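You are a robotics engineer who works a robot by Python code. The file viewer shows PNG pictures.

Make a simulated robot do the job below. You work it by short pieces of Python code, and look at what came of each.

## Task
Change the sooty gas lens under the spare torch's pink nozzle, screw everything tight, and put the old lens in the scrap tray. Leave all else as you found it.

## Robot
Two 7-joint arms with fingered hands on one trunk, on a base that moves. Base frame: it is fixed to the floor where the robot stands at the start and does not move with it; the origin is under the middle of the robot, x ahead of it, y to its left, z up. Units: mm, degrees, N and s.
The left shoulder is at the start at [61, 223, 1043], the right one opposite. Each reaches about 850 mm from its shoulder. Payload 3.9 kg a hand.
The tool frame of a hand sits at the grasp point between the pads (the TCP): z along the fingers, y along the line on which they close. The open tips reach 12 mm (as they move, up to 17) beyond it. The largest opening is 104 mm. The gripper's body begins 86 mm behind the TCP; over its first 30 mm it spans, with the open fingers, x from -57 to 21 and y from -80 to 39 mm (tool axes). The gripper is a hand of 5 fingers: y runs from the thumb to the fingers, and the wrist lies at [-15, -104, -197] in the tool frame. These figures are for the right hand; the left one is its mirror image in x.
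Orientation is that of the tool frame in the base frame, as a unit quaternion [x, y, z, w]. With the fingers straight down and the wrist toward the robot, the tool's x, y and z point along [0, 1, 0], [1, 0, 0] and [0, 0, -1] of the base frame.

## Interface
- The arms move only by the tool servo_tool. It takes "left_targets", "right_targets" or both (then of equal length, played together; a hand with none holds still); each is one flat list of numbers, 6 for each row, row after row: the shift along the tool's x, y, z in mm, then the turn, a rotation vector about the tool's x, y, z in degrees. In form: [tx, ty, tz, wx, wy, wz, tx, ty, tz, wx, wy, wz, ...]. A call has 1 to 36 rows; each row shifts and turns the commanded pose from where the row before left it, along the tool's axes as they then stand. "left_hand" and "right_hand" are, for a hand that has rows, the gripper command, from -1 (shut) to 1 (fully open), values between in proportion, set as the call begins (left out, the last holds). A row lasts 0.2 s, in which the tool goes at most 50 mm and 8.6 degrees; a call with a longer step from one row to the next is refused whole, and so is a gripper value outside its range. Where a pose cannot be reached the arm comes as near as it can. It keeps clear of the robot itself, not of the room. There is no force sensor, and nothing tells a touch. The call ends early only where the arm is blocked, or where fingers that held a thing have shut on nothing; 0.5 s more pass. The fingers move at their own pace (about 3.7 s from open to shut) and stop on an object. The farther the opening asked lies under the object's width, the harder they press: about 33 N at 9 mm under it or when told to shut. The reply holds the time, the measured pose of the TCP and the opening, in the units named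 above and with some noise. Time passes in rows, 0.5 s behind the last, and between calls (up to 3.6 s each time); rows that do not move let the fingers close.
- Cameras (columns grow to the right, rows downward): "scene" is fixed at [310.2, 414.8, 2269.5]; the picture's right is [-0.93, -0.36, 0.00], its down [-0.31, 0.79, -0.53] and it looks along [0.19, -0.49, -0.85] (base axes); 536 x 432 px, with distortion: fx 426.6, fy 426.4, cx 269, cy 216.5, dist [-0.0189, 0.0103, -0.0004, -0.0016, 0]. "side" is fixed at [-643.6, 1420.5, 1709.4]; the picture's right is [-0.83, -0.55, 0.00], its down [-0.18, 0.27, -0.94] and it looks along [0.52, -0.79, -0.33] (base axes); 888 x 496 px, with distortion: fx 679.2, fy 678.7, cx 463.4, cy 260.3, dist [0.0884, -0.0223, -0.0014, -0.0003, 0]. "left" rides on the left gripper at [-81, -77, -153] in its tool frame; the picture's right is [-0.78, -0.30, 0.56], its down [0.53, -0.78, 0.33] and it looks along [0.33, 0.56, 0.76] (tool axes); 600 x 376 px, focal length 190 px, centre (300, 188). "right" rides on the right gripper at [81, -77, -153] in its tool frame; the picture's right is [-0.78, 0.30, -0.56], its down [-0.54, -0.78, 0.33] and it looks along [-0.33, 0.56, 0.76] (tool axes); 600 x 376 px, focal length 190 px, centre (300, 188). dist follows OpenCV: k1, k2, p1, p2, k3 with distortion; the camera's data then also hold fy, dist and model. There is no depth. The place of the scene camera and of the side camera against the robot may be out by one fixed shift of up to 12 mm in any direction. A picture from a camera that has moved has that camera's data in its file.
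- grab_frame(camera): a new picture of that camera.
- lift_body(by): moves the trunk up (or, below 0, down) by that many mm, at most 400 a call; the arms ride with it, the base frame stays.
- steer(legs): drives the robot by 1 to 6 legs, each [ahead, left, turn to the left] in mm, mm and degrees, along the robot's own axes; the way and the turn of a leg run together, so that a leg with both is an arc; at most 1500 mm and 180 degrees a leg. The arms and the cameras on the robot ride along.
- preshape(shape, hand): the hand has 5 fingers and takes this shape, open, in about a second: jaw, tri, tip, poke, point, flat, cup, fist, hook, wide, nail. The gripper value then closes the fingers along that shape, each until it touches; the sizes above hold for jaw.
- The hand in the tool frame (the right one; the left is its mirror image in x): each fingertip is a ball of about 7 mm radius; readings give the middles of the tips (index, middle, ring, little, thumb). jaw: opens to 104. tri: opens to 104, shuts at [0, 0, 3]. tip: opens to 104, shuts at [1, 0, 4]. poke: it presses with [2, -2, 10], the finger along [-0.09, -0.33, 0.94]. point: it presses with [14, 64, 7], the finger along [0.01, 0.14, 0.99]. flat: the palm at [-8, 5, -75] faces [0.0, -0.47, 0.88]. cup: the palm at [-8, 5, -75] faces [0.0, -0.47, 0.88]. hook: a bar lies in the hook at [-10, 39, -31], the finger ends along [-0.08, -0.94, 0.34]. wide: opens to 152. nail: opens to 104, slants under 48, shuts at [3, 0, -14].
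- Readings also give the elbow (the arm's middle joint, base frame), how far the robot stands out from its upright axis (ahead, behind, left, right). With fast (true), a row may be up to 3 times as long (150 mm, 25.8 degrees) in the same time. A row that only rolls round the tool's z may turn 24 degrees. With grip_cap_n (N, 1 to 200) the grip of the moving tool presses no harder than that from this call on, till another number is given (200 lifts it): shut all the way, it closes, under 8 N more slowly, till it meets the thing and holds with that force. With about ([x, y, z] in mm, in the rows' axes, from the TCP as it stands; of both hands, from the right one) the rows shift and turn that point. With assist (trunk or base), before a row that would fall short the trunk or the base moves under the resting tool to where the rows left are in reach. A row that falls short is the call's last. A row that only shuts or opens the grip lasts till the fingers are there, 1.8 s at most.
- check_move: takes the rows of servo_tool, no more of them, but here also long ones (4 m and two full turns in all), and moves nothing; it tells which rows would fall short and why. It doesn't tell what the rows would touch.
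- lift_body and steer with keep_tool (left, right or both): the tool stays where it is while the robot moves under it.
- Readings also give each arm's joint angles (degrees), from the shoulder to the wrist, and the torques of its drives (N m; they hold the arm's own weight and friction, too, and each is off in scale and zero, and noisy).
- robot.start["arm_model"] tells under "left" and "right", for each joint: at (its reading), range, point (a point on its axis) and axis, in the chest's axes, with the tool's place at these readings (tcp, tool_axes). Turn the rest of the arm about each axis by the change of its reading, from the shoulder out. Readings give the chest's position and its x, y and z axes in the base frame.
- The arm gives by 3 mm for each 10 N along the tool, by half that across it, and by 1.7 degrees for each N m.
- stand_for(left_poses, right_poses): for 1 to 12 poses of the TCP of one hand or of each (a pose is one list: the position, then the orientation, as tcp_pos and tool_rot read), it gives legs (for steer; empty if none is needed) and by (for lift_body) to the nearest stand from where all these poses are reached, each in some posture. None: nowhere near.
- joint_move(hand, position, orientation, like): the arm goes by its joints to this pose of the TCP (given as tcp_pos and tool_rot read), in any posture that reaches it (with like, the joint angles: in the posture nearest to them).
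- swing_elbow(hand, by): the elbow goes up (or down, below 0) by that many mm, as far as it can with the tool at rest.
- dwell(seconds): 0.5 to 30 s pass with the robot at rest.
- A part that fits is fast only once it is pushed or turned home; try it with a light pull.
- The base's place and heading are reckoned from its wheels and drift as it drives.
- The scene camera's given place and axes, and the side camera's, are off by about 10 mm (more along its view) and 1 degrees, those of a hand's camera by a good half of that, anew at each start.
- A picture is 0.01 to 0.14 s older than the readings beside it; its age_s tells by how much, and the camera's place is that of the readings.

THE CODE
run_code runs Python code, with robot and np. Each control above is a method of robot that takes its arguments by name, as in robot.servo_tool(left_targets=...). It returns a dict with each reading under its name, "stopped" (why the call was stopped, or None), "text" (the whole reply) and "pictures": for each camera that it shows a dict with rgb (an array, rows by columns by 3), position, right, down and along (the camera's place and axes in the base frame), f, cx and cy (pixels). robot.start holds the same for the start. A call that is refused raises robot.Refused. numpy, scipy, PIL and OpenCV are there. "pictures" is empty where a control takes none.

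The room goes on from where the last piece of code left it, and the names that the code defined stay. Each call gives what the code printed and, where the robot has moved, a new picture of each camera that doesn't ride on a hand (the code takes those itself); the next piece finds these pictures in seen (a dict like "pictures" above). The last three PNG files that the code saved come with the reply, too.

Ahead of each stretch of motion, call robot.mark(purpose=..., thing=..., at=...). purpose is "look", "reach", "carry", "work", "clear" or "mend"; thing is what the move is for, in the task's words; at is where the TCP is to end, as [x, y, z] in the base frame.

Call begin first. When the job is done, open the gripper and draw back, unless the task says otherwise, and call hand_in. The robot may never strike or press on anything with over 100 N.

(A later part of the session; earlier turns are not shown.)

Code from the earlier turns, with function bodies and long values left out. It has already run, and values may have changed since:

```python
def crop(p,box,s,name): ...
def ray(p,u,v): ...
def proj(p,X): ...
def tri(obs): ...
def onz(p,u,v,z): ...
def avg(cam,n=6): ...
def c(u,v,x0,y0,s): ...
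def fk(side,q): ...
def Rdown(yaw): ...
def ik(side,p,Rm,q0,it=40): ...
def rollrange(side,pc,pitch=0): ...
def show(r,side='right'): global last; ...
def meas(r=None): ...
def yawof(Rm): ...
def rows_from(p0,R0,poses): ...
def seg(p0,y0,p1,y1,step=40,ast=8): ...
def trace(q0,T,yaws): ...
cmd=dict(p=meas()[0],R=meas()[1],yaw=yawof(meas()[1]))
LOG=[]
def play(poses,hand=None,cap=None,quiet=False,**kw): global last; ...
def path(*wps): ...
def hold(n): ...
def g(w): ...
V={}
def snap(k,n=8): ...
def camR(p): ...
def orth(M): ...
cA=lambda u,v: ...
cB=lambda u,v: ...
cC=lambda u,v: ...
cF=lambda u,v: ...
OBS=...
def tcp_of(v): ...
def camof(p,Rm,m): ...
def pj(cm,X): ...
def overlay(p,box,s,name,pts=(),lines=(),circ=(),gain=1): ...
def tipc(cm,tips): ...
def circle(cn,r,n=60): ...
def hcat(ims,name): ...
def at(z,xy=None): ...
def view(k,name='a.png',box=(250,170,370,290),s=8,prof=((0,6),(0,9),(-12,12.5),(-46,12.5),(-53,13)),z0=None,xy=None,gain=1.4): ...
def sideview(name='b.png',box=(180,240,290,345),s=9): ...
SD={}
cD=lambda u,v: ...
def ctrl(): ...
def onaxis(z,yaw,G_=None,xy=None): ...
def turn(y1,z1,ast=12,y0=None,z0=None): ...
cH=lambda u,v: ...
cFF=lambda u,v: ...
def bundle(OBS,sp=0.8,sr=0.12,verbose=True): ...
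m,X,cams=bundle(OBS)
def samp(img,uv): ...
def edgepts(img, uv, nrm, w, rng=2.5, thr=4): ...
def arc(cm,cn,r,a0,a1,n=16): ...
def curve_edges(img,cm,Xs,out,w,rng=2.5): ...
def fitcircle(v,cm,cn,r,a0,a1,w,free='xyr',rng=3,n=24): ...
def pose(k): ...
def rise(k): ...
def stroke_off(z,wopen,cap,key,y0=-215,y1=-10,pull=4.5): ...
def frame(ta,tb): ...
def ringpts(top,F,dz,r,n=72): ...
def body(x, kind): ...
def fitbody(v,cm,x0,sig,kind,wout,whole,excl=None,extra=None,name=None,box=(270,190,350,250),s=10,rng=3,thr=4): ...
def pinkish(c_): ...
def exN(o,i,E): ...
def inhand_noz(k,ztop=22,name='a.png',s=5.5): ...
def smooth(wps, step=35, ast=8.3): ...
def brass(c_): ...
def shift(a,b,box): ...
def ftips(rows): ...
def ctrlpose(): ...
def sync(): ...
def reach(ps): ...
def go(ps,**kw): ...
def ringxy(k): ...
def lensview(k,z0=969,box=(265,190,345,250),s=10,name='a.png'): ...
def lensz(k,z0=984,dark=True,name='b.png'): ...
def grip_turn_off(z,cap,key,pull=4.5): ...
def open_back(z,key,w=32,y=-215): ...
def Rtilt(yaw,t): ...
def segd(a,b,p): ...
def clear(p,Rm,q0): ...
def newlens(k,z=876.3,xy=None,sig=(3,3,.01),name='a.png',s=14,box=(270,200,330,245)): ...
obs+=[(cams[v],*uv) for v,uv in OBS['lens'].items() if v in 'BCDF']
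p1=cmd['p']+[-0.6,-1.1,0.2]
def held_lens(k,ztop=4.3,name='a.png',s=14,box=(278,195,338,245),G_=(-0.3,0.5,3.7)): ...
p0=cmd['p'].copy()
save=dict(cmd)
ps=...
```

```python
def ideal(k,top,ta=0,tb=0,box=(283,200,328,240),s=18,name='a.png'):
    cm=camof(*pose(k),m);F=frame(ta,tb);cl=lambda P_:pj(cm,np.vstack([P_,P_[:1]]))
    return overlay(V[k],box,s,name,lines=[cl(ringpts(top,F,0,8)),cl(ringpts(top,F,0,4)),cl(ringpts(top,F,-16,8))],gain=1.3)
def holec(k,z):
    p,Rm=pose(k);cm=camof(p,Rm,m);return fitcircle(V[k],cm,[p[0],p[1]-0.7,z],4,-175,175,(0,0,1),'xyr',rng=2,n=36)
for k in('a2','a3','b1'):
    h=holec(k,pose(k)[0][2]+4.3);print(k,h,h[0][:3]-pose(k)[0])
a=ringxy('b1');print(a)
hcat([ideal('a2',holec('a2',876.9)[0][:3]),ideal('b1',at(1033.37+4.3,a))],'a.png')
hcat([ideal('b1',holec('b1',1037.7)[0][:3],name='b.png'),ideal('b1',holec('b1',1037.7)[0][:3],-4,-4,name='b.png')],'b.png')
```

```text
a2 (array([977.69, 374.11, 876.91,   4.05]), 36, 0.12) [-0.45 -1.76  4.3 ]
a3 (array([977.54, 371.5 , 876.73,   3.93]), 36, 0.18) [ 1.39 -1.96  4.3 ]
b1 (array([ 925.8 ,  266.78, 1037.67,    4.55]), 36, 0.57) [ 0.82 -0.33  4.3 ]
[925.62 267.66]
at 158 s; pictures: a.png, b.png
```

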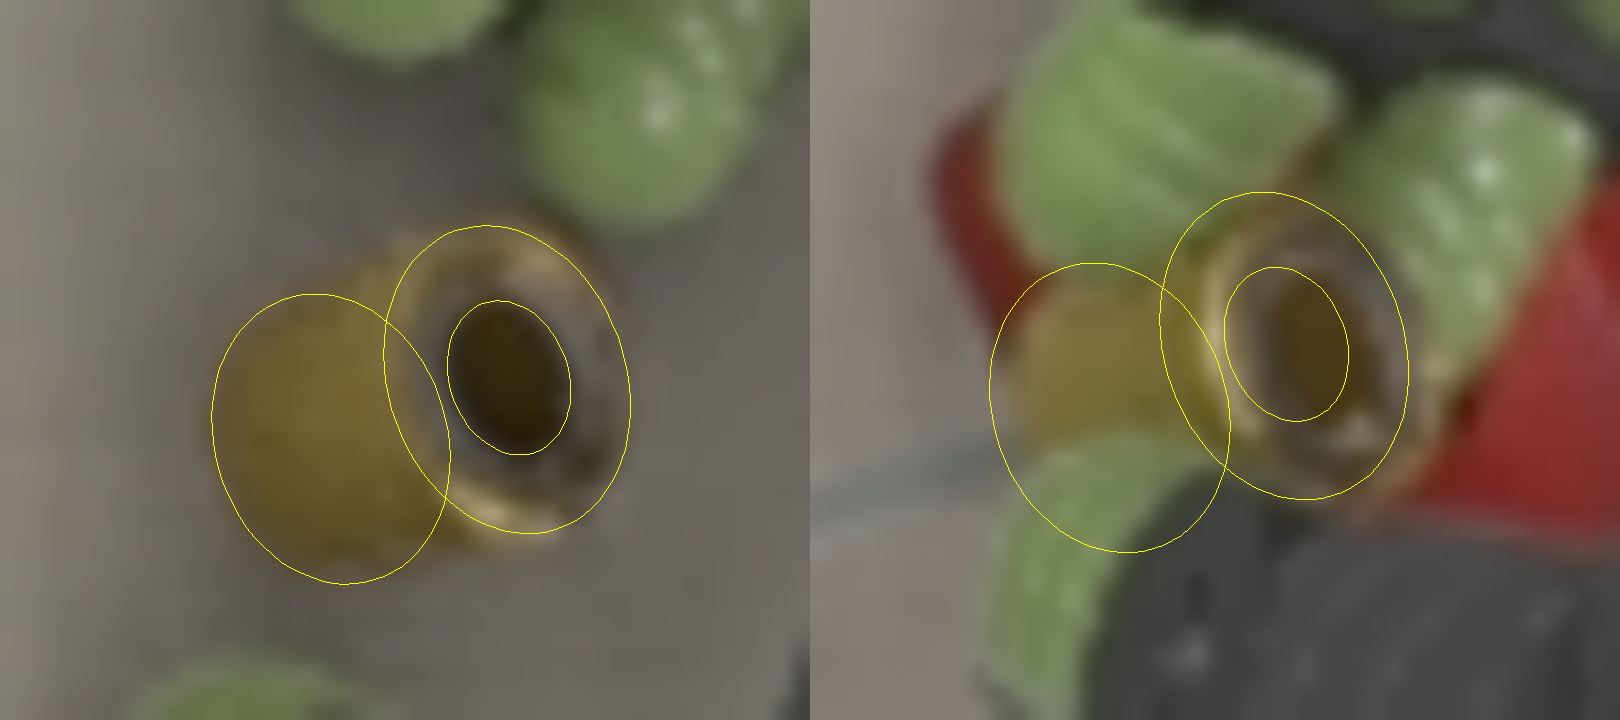

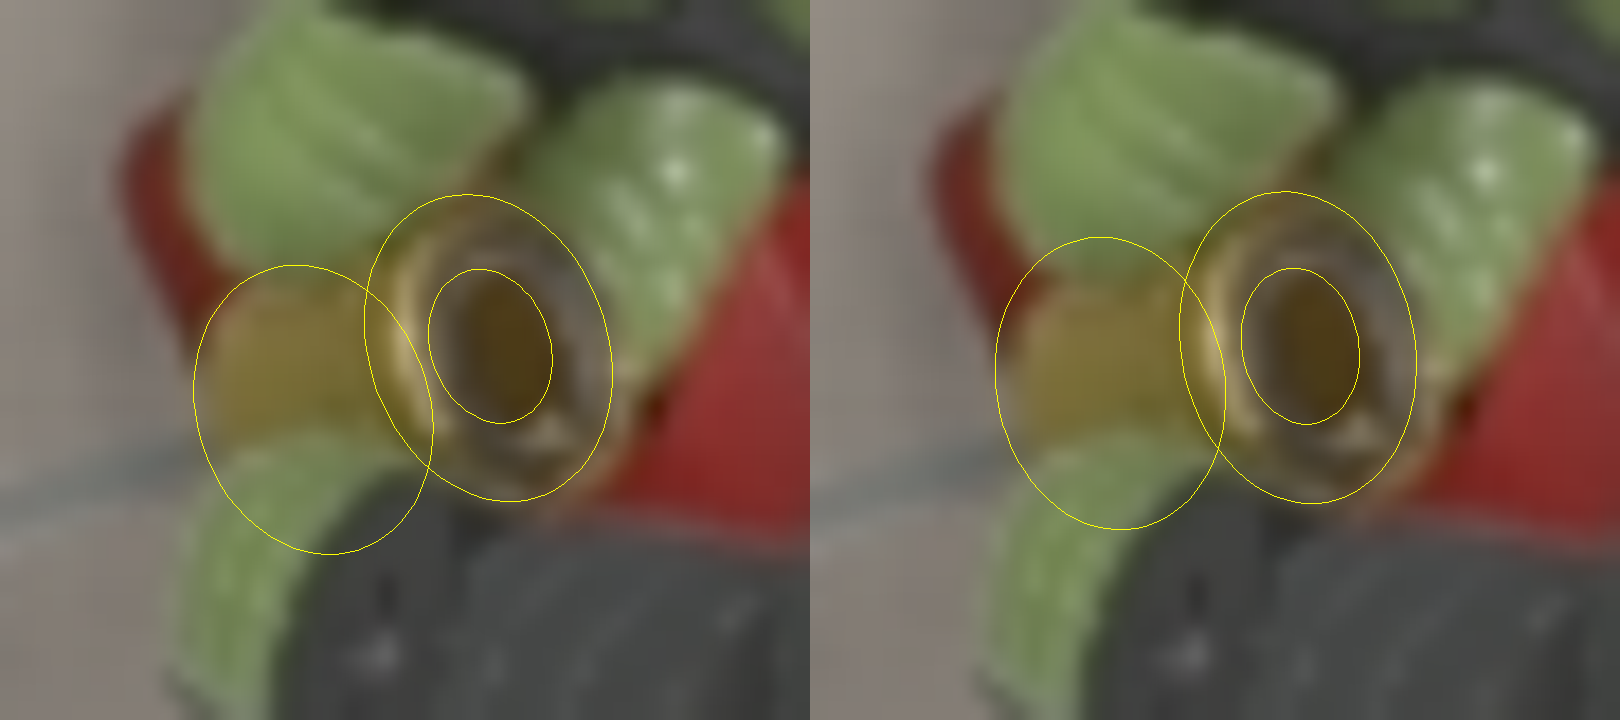

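```python
xy=cmd['p'][:2]+[-0.1,1.0]
r=go(path((at(1029,xy),-10,4),(at(994,xy),-10,5)));snap('b2');sync();print(pose('b2')[0]);lensview('b2',box=(260,190,340,250),s=10)
a=ringxy('b2');hcat([overlay(V['b2'],(283,200,328,240),18,'b.png',gain=1.3),ideal('b2',at(pose('b2')[0][2]+4.3,a),name='b.png')],'b.png')
```

```text
t 159.8 stopped None pos [925.0, 269.4, 995.0] w 7.7
  yaw -10.0 z axis [ 0.15 -0.18] q [114.9, 51.1, -124.2, 103.6, -115.2, 82.7, -70.1] elbow [807.6, -17.5, 1280.6]
  tq [13.75, -3.13, 5.86, -0.75, -0.78, 0.28, 0.11] tips [[7.4, 8.3, 3.9], [-8.5, 11.1, 2.8], [-25.0, -3.9, -65.7], [-36.3, -6.1, -70.8], [-0.5, -12.8, 3.2]]
  cmd [924.86 268.56 994.  ] -10.0 err [0.14 0.84 1.  ] rot err [-0.18 -0.15  0.02] w 7.7 None
sync dp [0.39 0.51 0.08] yaw -10.0 tilt [-0.01 -0.01]
[924.37 269.92 994.47]
b2 axis [925.47 268.07] axis in tool [-1.63  1.41] z 994.47
at 160 s; pictures: scene, side, a.png, b.png
```

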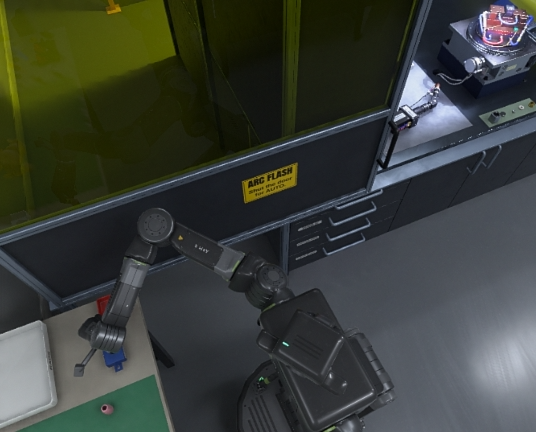

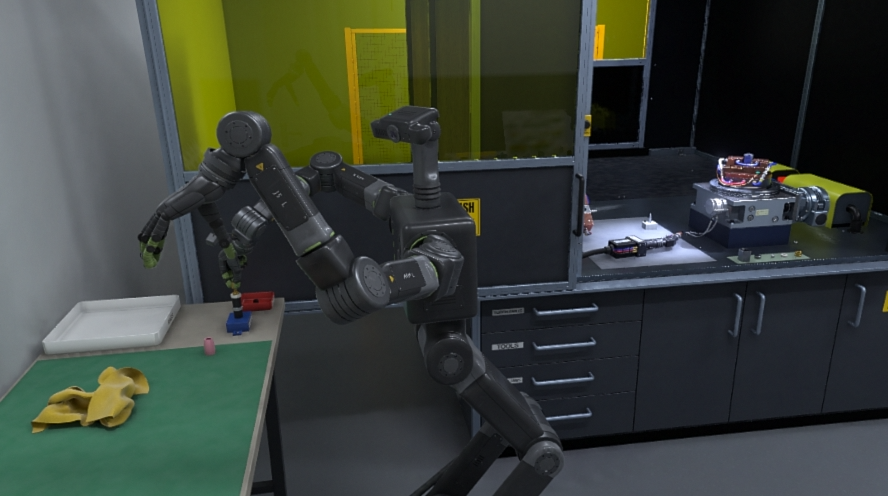

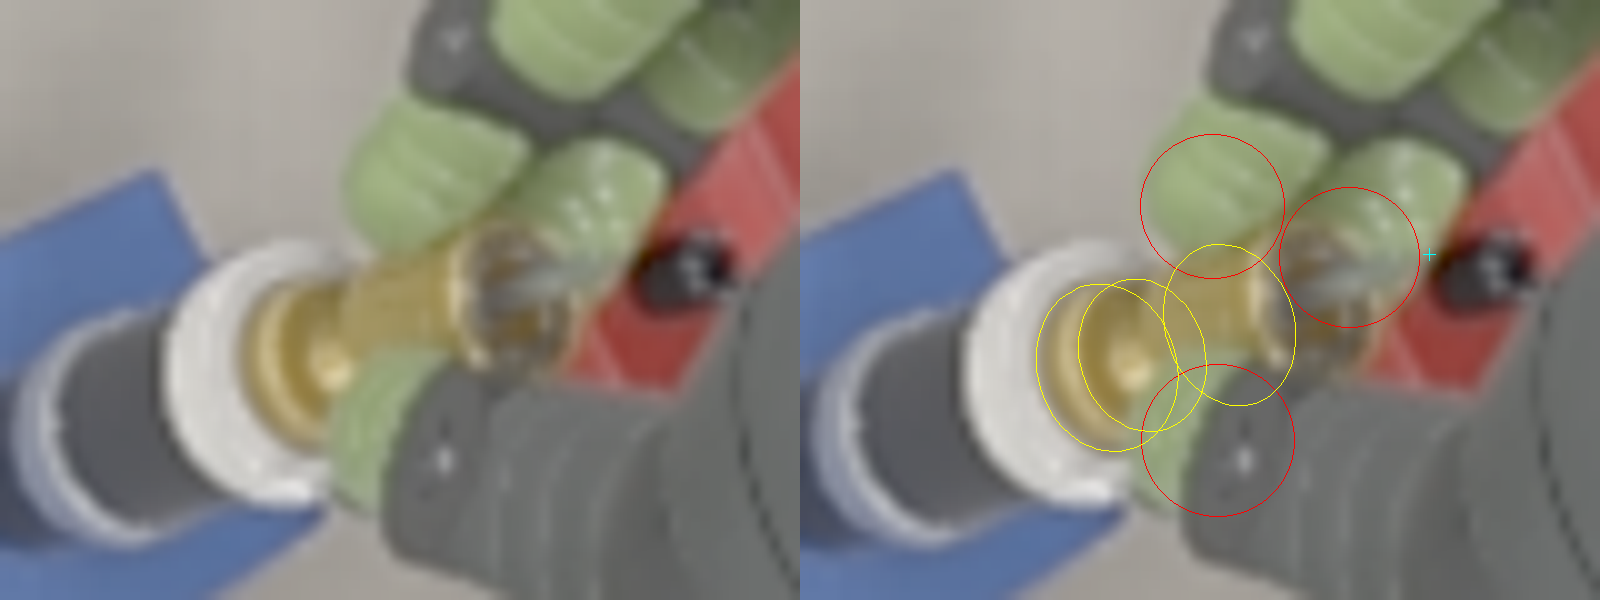

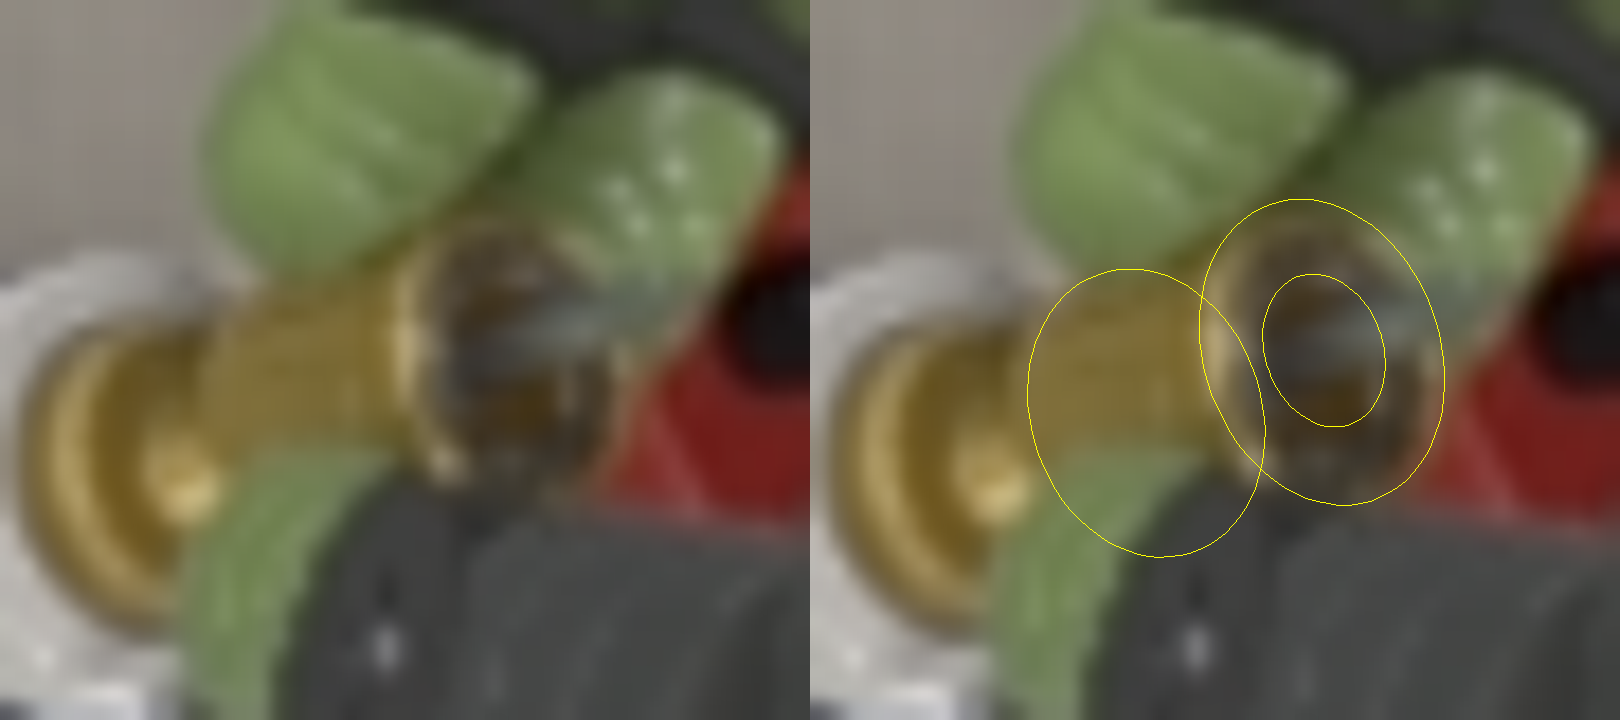

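```python
xy=cmd['p'][:2]+[0.2,-0.5]
r=go(path((at(981.5,xy),-10,2.5)));snap('b3');sync();print(pose('b3')[0]);lensview('b3',box=(260,190,340,250),s=10)
a=ringxy('b3');hcat([overlay(V['b3'],(283,200,328,240),18,'b.png',gain=1.3),ideal('b3',at(987.7,a),name='b.png')],'b.png')
```

```text
t 161.2 stopped None pos [925.1, 269.5, 982.9] w 8.3
  yaw -10.0 z axis [ 0.15 -0.18] q [113.7, 51.0, -124.5, 103.6, -116.3, 81.9, -69.1] elbow [811.0, -17.9, 1277.7]
  tq [12.93, -3.27, 5.21, -0.23, -0.57, 0.1, 0.11] tips [[7.6, 10.0, 4.1], [-8.5, 11.1, 2.8], [-25.0, -3.9, -65.7], [-36.3, -6.1, -70.8], [-0.6, -12.1, 2.6]]
  cmd [925.45 268.57 981.5 ] -10.0 err [-0.35  0.93  1.4 ] rot err [-0.18 -0.15  0.02] w 8.3 None
sync dp [-0.48 -0.45  0.49] yaw -9.99 tilt [-0.01 -0.04]
[925.04 269.61 982.63]
b3 axis [925.9  268.54] axis in tool [-0.9   1.03] z 982.63
at 161 s; pictures: scene, side, a.png, b.png
```

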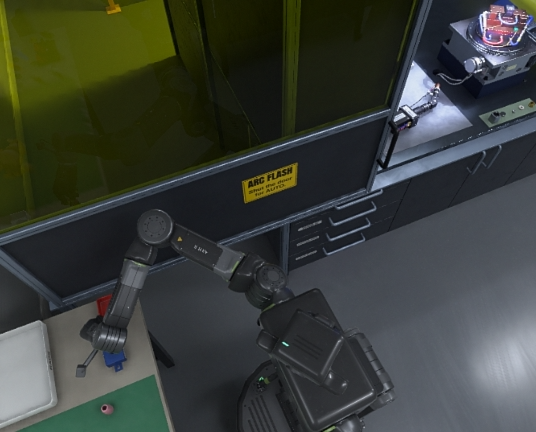

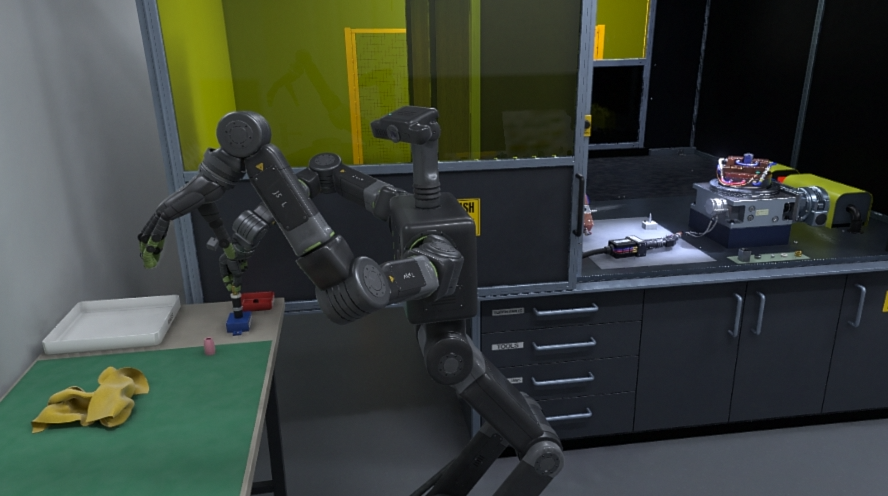

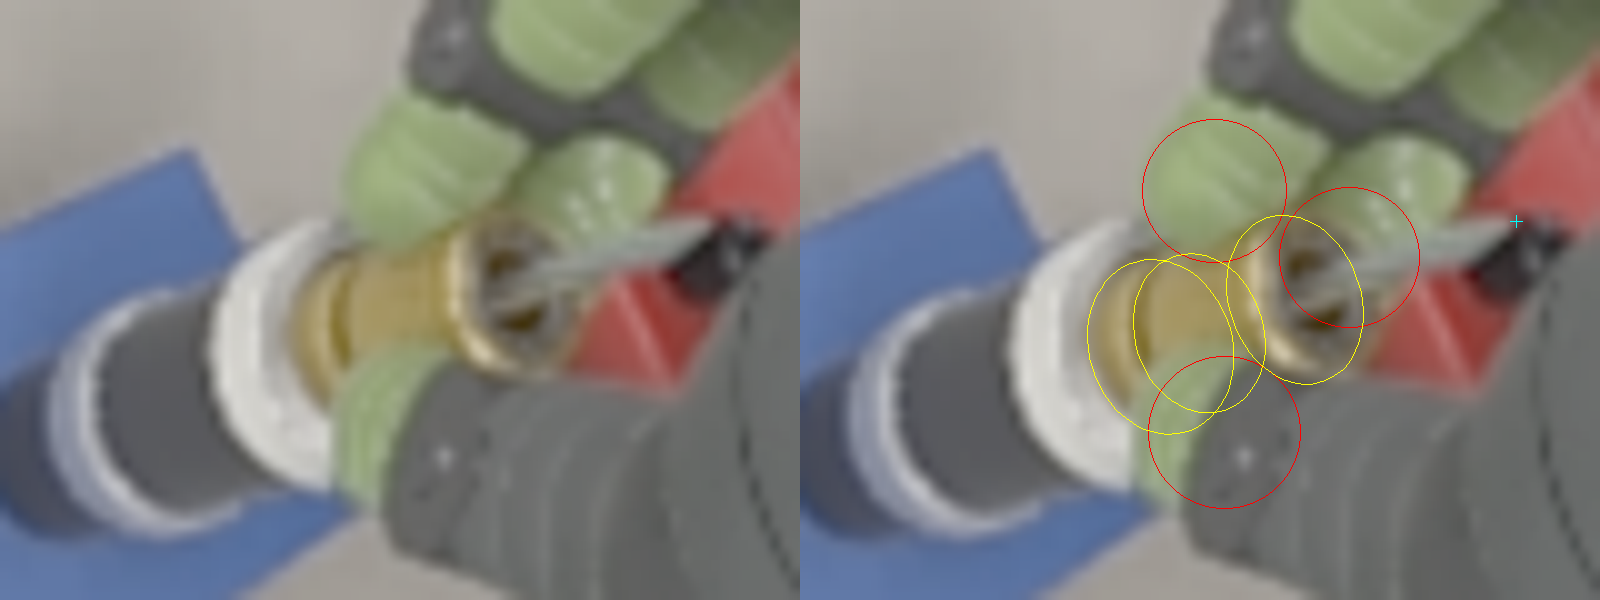

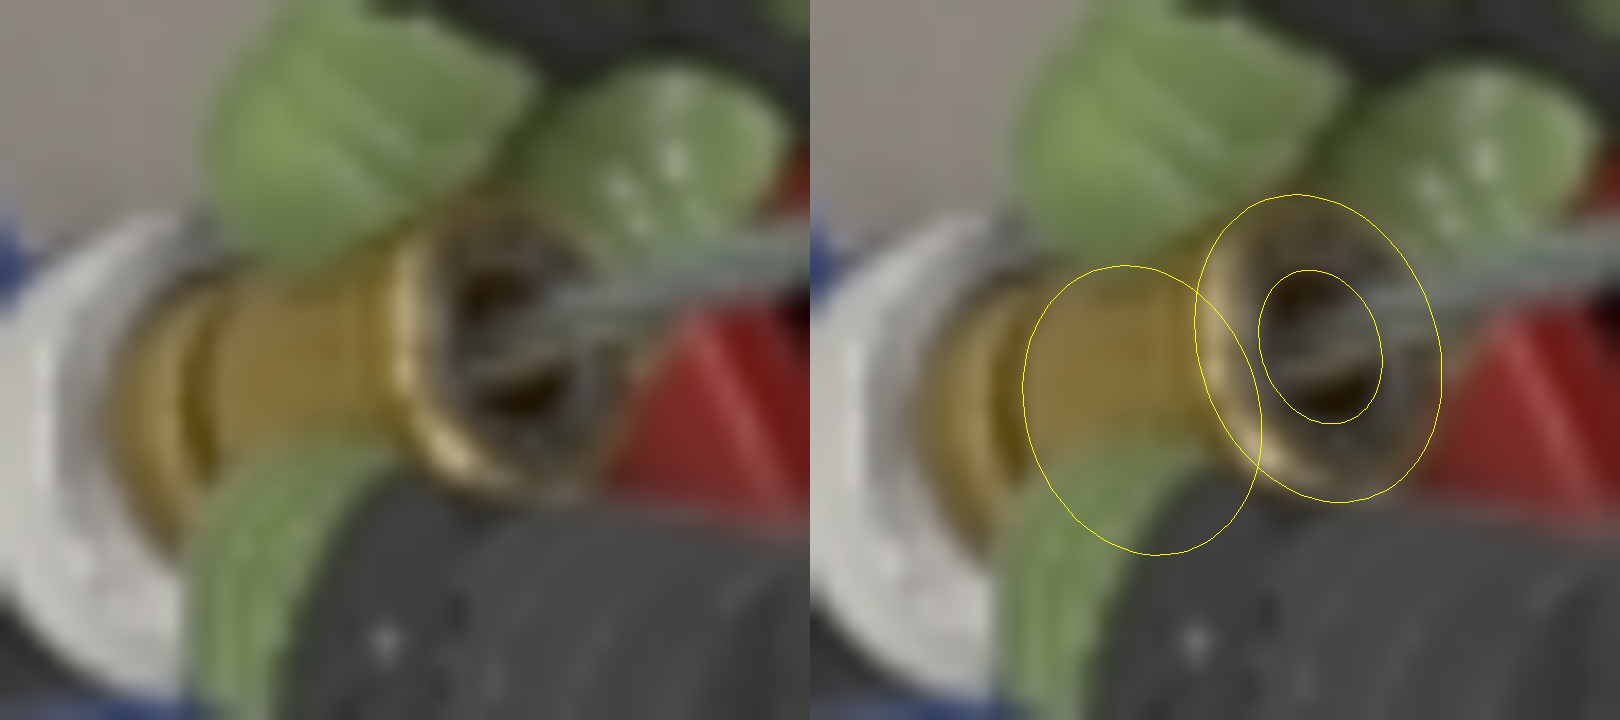

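```python
G=np.array([-0.5,0.6,0])
robot.mark(purpose='work',thing='new gas lens',at=[926,267,981])
r=go(turn(-40,980.7,7.5)+turn(-215,980.2,17.5,y0=-40,z0=980.7));snap('c1');sync();print(pose('c1')[0]);lensview('c1',name='b.png')
r=go(path((onaxis(985.5,-215),-215,3)));snap('c1p');sync();print(pose('c1p')[0]);lensview('c1p')
```

```text
t 164.6 stopped None pos [925.6, 265.6, 981.7] w 9.0
  yaw 144.9 z axis [-0.1  -0.05] q [100.6, 49.9, -114.1, 58.0, -38.5, 83.9, 80.3] elbow [816.9, -2.2, 1232.2]
  tq [15.31, -2.84, 4.81, -0.67, 0.78, -0.22, -0.02] tips [[9.3, 9.7, 4.4], [-9.4, 10.6, 2.7], [-25.0, -3.9, -65.7], [-36.3, -6.1, -70.8], [0.1, -12.6, 3.5]]
  cmd [925.7  266.75 980.2 ] -215.0 err [-0.1  -1.15  1.5 ] rot err [-0.05  0.1  -0.08] w 9.0 None
sync dp [ 0.69 -0.12  0.02] yaw -214.99 tilt [-0.    0.01]
[925.17 266.54 981.17]
c1 axis [924.99 267.59] axis in tool [-0.76  0.75] z 981.17
t 165.3 stopped None pos [925.7, 265.9, 982.9] w 9.1
  yaw 145.1 z axis [-0.1  -0.05] q [101.1, 50.3, -114.0, 58.6, -38.8, 84.0, 80.4] elbow [815.1, 0.6, 1229.9]
  tq [18.91, -1.92, 6.73, -1.42, 1.09, 0.11, 0.09] tips [[9.3, 9.7, 4.4], [-7.9, 10.9, 3.1], [-25.0, -3.9, -65.7], [-36.3, -6.1, -70.8], [0.2, -12.3, 2.6]]
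  cmd [925.7  266.75 985.5 ] -215.0 err [-0.   -0.85 -2.6 ] rot err [-0.05  0.1   0.13] w 9.1 None
sync dp [-0.03  0.47 -0.38] yaw -214.99 tilt [ 0.01 -0.  ]
[925.35 265.2  982.96]
c1p axis [924.77 266.43] axis in tool [-0.68  1.19] z 982.96
at 165 s; pictures: scene, side, b.png, a.png
```

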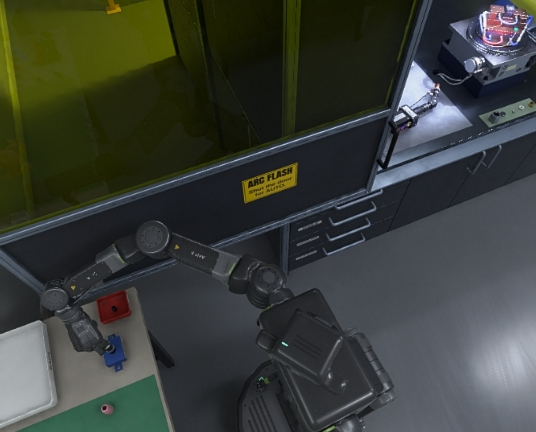

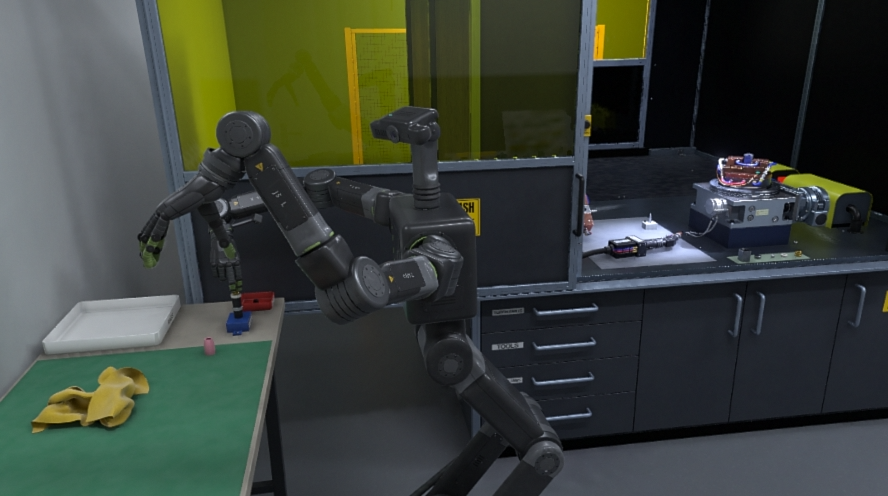

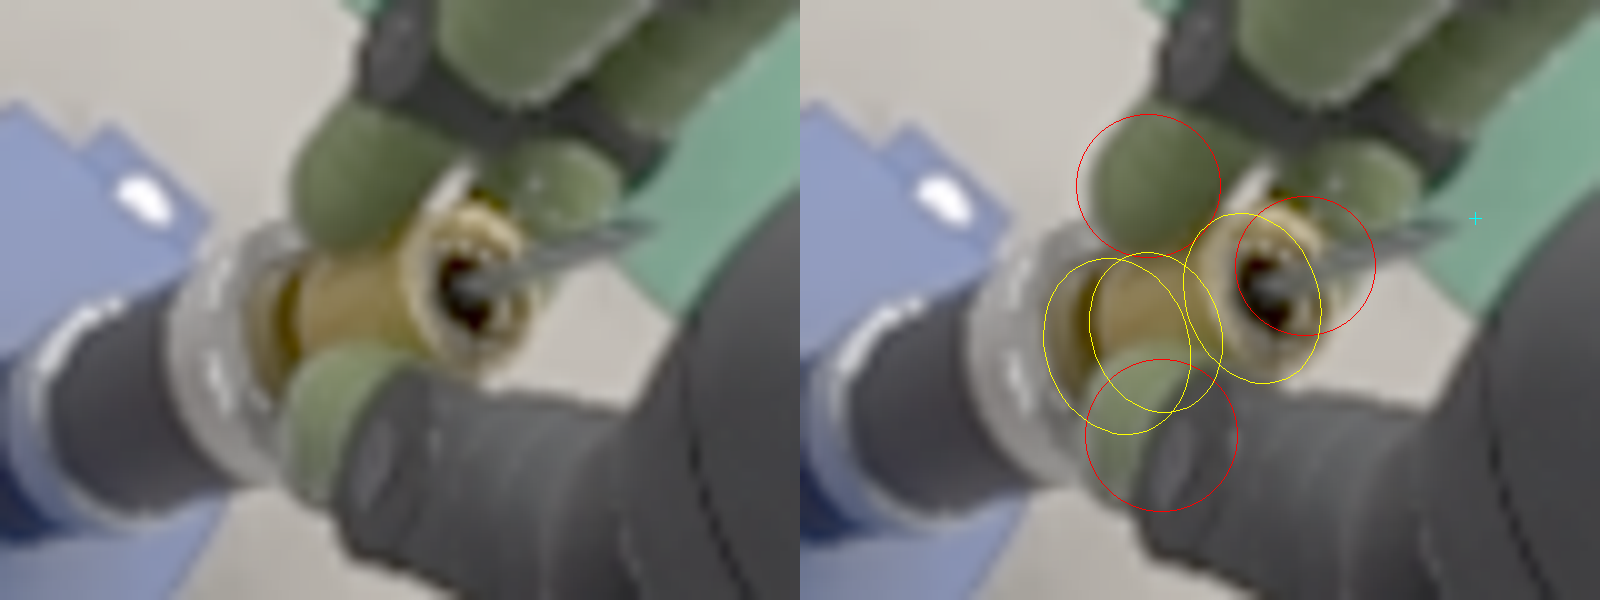

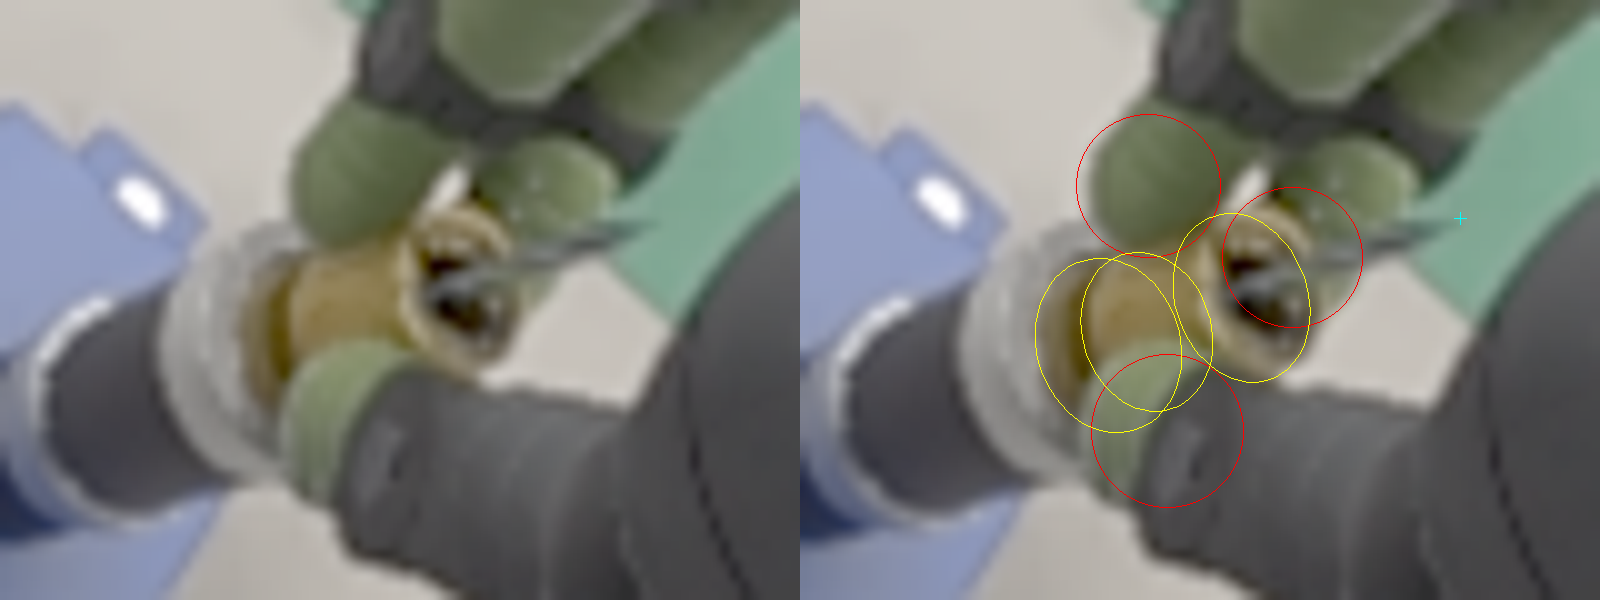

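```python
def newz(k,z0=986,name='b.png'):
    cm=camof(*pose(k),m);a=ringxy(k)
    ex=lambda o,i,E:(E[:,0]<305)
    x,sd,im=fitbody(V[k],cm,[*a,z0,0,0,8,16,4],[0,0,3,0,0,.2,0,.2],'lens',(.5,-1,0),(0,0,1),ex,name=name,box=(280,200,340,240),s=10,rng=2)
    print(k,'lens top',x[2].round(2),'+-',sd[2].round(2),x[5:]);return im
def grip_turn_on(z,cap,key,y1=-215,ast=17.5,dz=1.0,n=4):
    play([(onaxis(z,cmd['yaw']),Rdown(cmd['yaw']))]*n,hand=-1,cap=cap,quiet=True);snap(key+'0',4)
    r=go(turn(y1,z-dz,ast));snap(key);sync()
ims=[]
for i,z in((2,982.5),(3,982)):
    open_back(z,'c%do'%(i-1),y=-10);ims.append(newz('c%do'%(i-1)))
    grip_turn_on(z,12,'c%d'%i)
open_back(981.5,'c3o',y=-10);ims.append(newz('c3o'));hcat(ims,'b.png');lensview('c3o')
```

```text
cmd [925.7  266.75 982.5 ] -215.0 err [-0.2  -0.35  0.8 ] rot err [0.   0.   0.28] w 27.5 None
  cmd [925.  268.1 982.5] -10.0 err [ 0.   0.7 -0.5] rot err [-0.31  0.19  0.27] w 31.5 None
c1o lens top 987.41 +- 0.16 [ 7.98 16.    4.02]
  cmd [925.  268.1 982.5] -10.0 err [-0.2 -0.8 -0.1] rot err [-0.16  0.01  0.02] w 7.7 None
t 174.3 stopped None pos [926.7, 266.0, 982.2] w 7.8
  yaw 144.9 z axis [-0.41 -0.21] q [100.0, 50.3, -112.9, 58.0, -39.2, 84.4, 80.6] elbow [815.2, 0.5, 1227.4]
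  tq [16.13, -0.94, 5.15, -1.43, 0.37, 0.18, 0.04] tips [[9.0, 7.8, 3.7], [-8.9, 10.4, 4.0], [-24.0, -3.9, -65.7], [-37.4, -5.0, -70.1], [-0.8, -12.7, 3.1]]
  cmd [925.7  266.75 981.5 ] -215.0 err [ 1.   -0.75  0.7 ] rot err [-0.21  0.41 -0.13] w 7.8 None
sync dp [-0.18 -0.73 -0.3 ] yaw -214.96 tilt [0.01 0.01]
  cmd [925.71 266.75 982.  ] -215.0 err [-0.21  0.55  0.6 ] rot err [-0.    0.26  0.09] w 28.7 None
  cmd [925.  268.1 982. ] -10.0 err [ 1.4 -0.2 -0.2] rot err [-0.24  0.1   0.51] w 33.0 None
c2o lens top 987.23 +- 0.16 [ 8.09 16.    4.17]
  cmd [925.  268.1 982. ] -10.0 err [ 1.9 -0.4 -0.5] rot err [-0.15  0.18  0.18] w 5.1 None
t 183.2 stopped None pos [926.5, 268.4, 980.5] w 6.4
  yaw 144.8 z axis [-0.2  -0.11] q [99.9, 50.3, -112.5, 58.3, -39.6, 84.1, 80.8] elbow [817.0, -1.6, 1227.0]
  tq [15.17, -0.51, 4.67, -0.73, 0.48, 0.81, 0.28] tips [[9.0, 9.5, 4.2], [-9.1, 9.4, 4.0], [-25.0, -4.5, -65.3], [-36.2, -4.8, -70.2], [-1.6, -12.4, 3.1]]
  cmd [925.7  266.75 981.  ] -215.0 err [ 0.8   1.65 -0.5 ] rot err [-0.11  0.2  -0.23] w 6.4 None
sync dp [ 0.83 -0.74 -0.04] yaw -214.92 tilt [0. 0.]
  cmd [925.71 266.75 981.5 ] -214.9 err [-1.01 -0.95  0.6 ] rot err [-0.26 -0.   -0.05] w 29.3 None
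  cmd [925.  268.1 981.5] -10.0 err [-0.1  0.9  0.5] rot err [-0.48  0.04  0.43] w 34.1 None
c3o lens top 986.62 +- 0.17 [ 8.21 16.    3.94]
c3o axis [926.11 267.82] axis in tool [-0.96  1.47] z 982.46
at 187 s; pictures: scene, side, b.png, a.png
```

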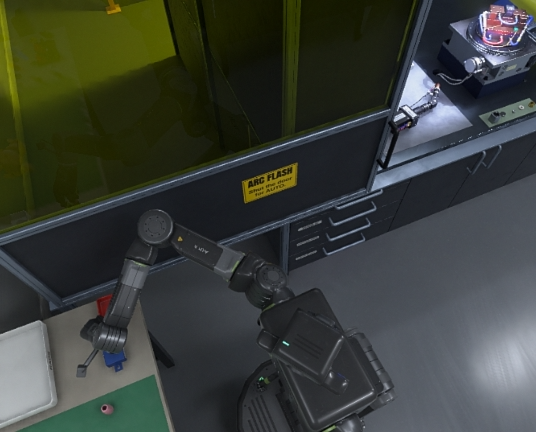

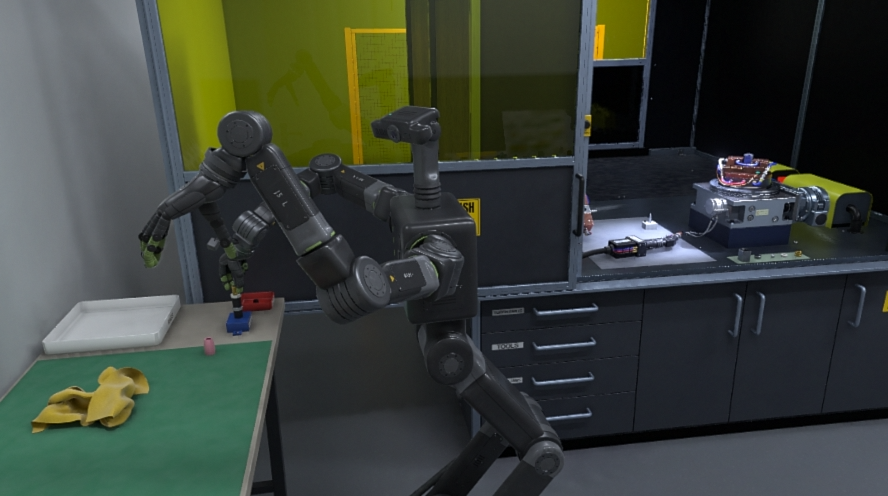

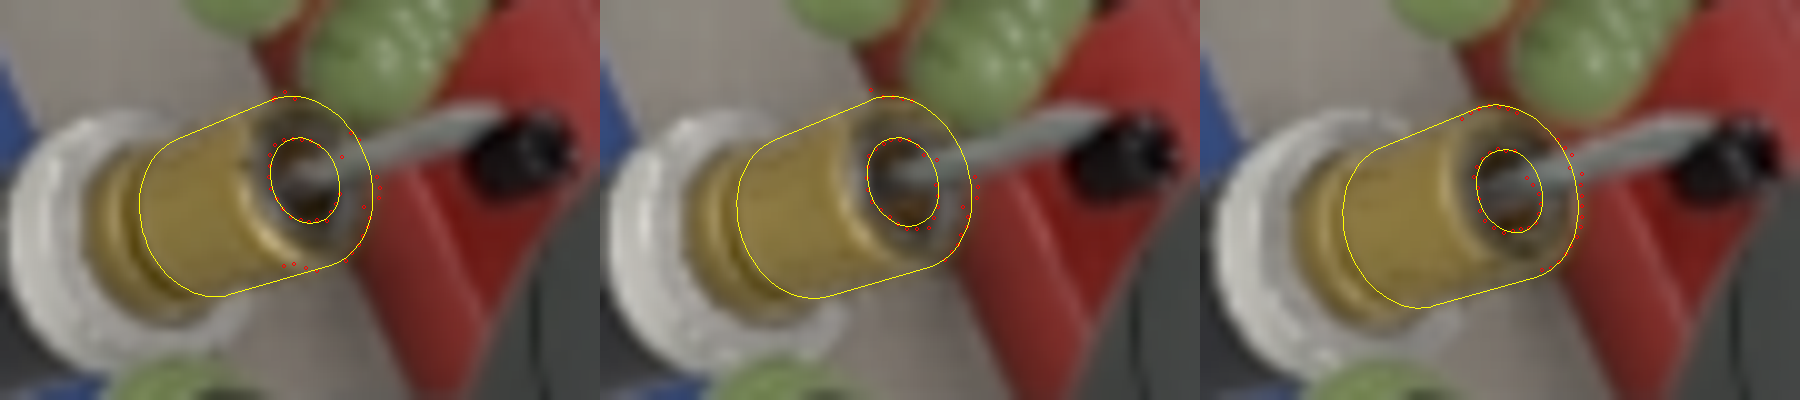

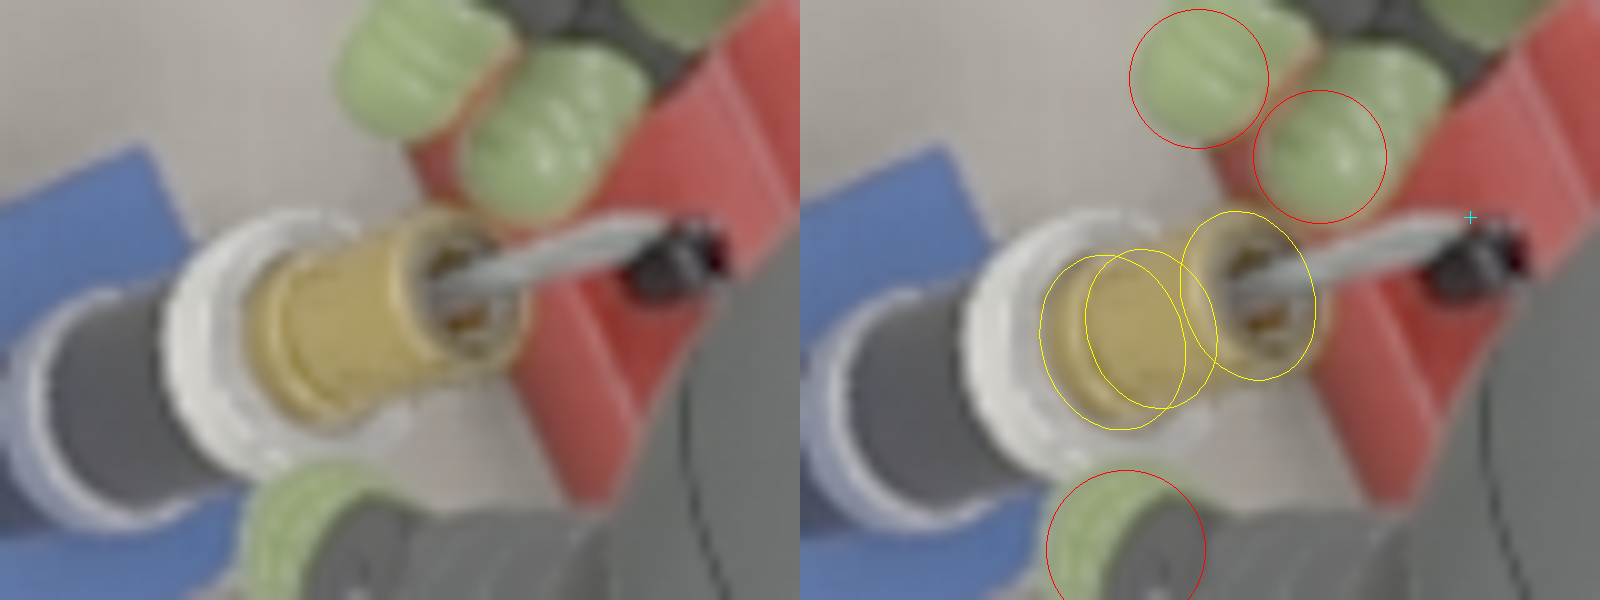

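```python
def tz(r):
    t,Rq,pts,axs=fk('right',r['right_joint angles']);M=np.linalg.solve(axs[4:],np.array(r['right_joint torques'][4:]));d=t-pts[5];d/=np.linalg.norm(d)
    return round(float(M@d/(d@Rq[:,2])),2)
grip_turn_on(981.5,12,'c4')
open_back(981,'c4o',y=-10);ims=[newz('c3o'),newz('c4o')]
grip_turn_on(981,15,'c5');hcat(ims,'b.png');lensview('c5')
for cm_,r_ in LOG[-45:]:
    print(r_['time_s'],round(cm_['yaw']),r_['right_gripper_width'],tz(r_),round((yawof(meas(r_)[1])-cm_['yaw']+180)%360-180,2),end=' | ')
```

```text
cmd [925.  268.1 981.5] -10.0 err [-0.2  1.1  0.3] rot err [-0.25 -0.06 -0.07] w 9.3 None
t 192.3 stopped None pos [926.3, 264.9, 980.8] w 10.3
  yaw 144.9 z axis [-0.25 -0.26] q [100.6, 50.0, -114.4, 58.1, -38.5, 83.7, 80.1] elbow [819.5, -0.1, 1234.5]
  tq [14.84, -2.75, 5.1, 0.03, 1.11, -0.34, -0.03] tips [[9.8, 8.0, 2.8], [-8.6, 10.4, 2.6], [-25.0, -5.4, -64.8], [-36.8, -5.2, -70.1], [-0.8, -12.1, 1.4]]
  cmd [925.7  266.75 980.5 ] -215.0 err [ 0.6  -1.85  0.3 ] rot err [-0.26  0.25 -0.08] w 10.3 None
sync dp [-0.05 -0.12 -0.72] yaw -214.97 tilt [0. 0.]
  cmd [925.71 266.75 981.  ] -215.0 err [-0.11 -0.45  0.7 ] rot err [-0.21  0.15 -0.01] w 31.8 None
  cmd [925.  268.1 981. ] -10.0 err [ 0.9 -1.8  0.7] rot err [-0.32  0.03 -0.23] w 34.3 None
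c3o lens top 986.62 +- 0.17 [ 8.21 16.    3.94]
c4o lens top 985.75 +- 0.17 [ 8.49 16.    4.02]
  cmd [925.  268.1 981. ] -10.0 err [ 0.8 -2.   0.9] rot err [-0.32  0.03 -0.23] w 8.1 None
t 202.4 stopped None pos [927.4, 268.3, 981.2] w 6.8
  yaw 145.0 z axis [-0.1  -0.05] q [100.3, 49.9, -113.7, 57.9, -38.7, 83.9, 80.1] elbow [816.0, -3.3, 1231.4]
  tq [15.55, 0.46, 4.35, -0.92, 0.32, 0.9, 0.27] tips [[8.9, 10.7, 3.7], [-8.2, 8.1, 3.1], [-24.3, -5.4, -65.5], [-37.0, -6.2, -71.0], [0.2, -12.1, 2.3]]
  cmd [925.7  266.75 980.  ] -215.0 err [1.7  1.55 1.2 ] rot err [-0.05  0.1   0.03] w 6.8 None
sync dp [ 0.77 -0.69 -0.28] yaw -214.94 tilt [0. 0.]
c5 axis [925.49 267.92] axis in tool [0.93 1.01] z 981.08
99.7 -10 8.6 -0.05 0.18 | 100.8 -10 30.4 -0.0 0.17 | 103.4 -215 33.3 -0.01 -0.08 | 105.6 -215 6.9 0.06 0.03 | 108.4 -10 6.9 0.01 0.51 | 109.5 -10 31.2 0.08 -0.15 | 112.1 -215 34.0 -0.04 -0.23 | 114.7 -215 7.9 0.09 0.03 | 117.6 -10 7.4 -0.0 0.18 | 119.5 -10 31.8 0.01 0.06 | 122.1 -215 31.8 -0.01 -0.23 | 124.4 -215 6.6 0.07 -0.23 | 127.2 -10 7.5 -0.05 -0.14 | 128.3 -10 31.2 -0.01 0.0 | 130.9 -215 33.9 0.02 -0.23 | 133.6 -215 8.8 -0.05 0.03 | 137.2 -10 8.7 0.06 0.02 | 139.1 -10 8.4 -0.03 0.02 | 143.8 -120 8.4 0.0 0.2 | 145.1 -120 8.5 -0.05 0.2 | 147.2 -120 28.4 -0.05 0.2 | 151.8 -10 34.0 -0.0 0.02 | 152.7 -10 34.0 -0.03 0.02 | 154.6 -10 9.9 0.02 0.02 | 157.8 -10 8.8 -0.05 0.02 | 159.8 -10 7.7 0.06 0.02 | 161.2 -10 8.3 0.06 0.02 | 164.6 -215 9.0 -0.02 -0.08 | 165.3 -215 9.1 0.03 0.13 | 166.4 -215 27.5 0.07 0.28 | 169.0 -10 31.5 0.04 0.27 | 171.3 -10 7.7 0.03 0.02 | 174.3 -215 7.8 -0.01 -0.13 | 175.3 -215 28.7 0.11 0.09 | 177.9 -10 33.0 0.04 0.51 | 180.2 -10 5.1 -0.0 0.18 | 183.2 -215 6.4 0.14 -0.23 | 184.3 -215 29.3 -0.13 -0.05 | 186.9 -10 34.1 0.03 0.43 | 189.4 -10 9.3 -0.02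 -0.07 | 192.3 -215 10.3 -0.02 -0.08 | 193.5 -215 31.8 -0.06 -0.01 | 196.6 -10 34.3 -0.08 -0.23 | 199.5 -10 8.1 -0.0 -0.23 | 202.4 -215 6.8 0.12 0.03 |
at 202 s; pictures: scene, side, b.png, a.png
```

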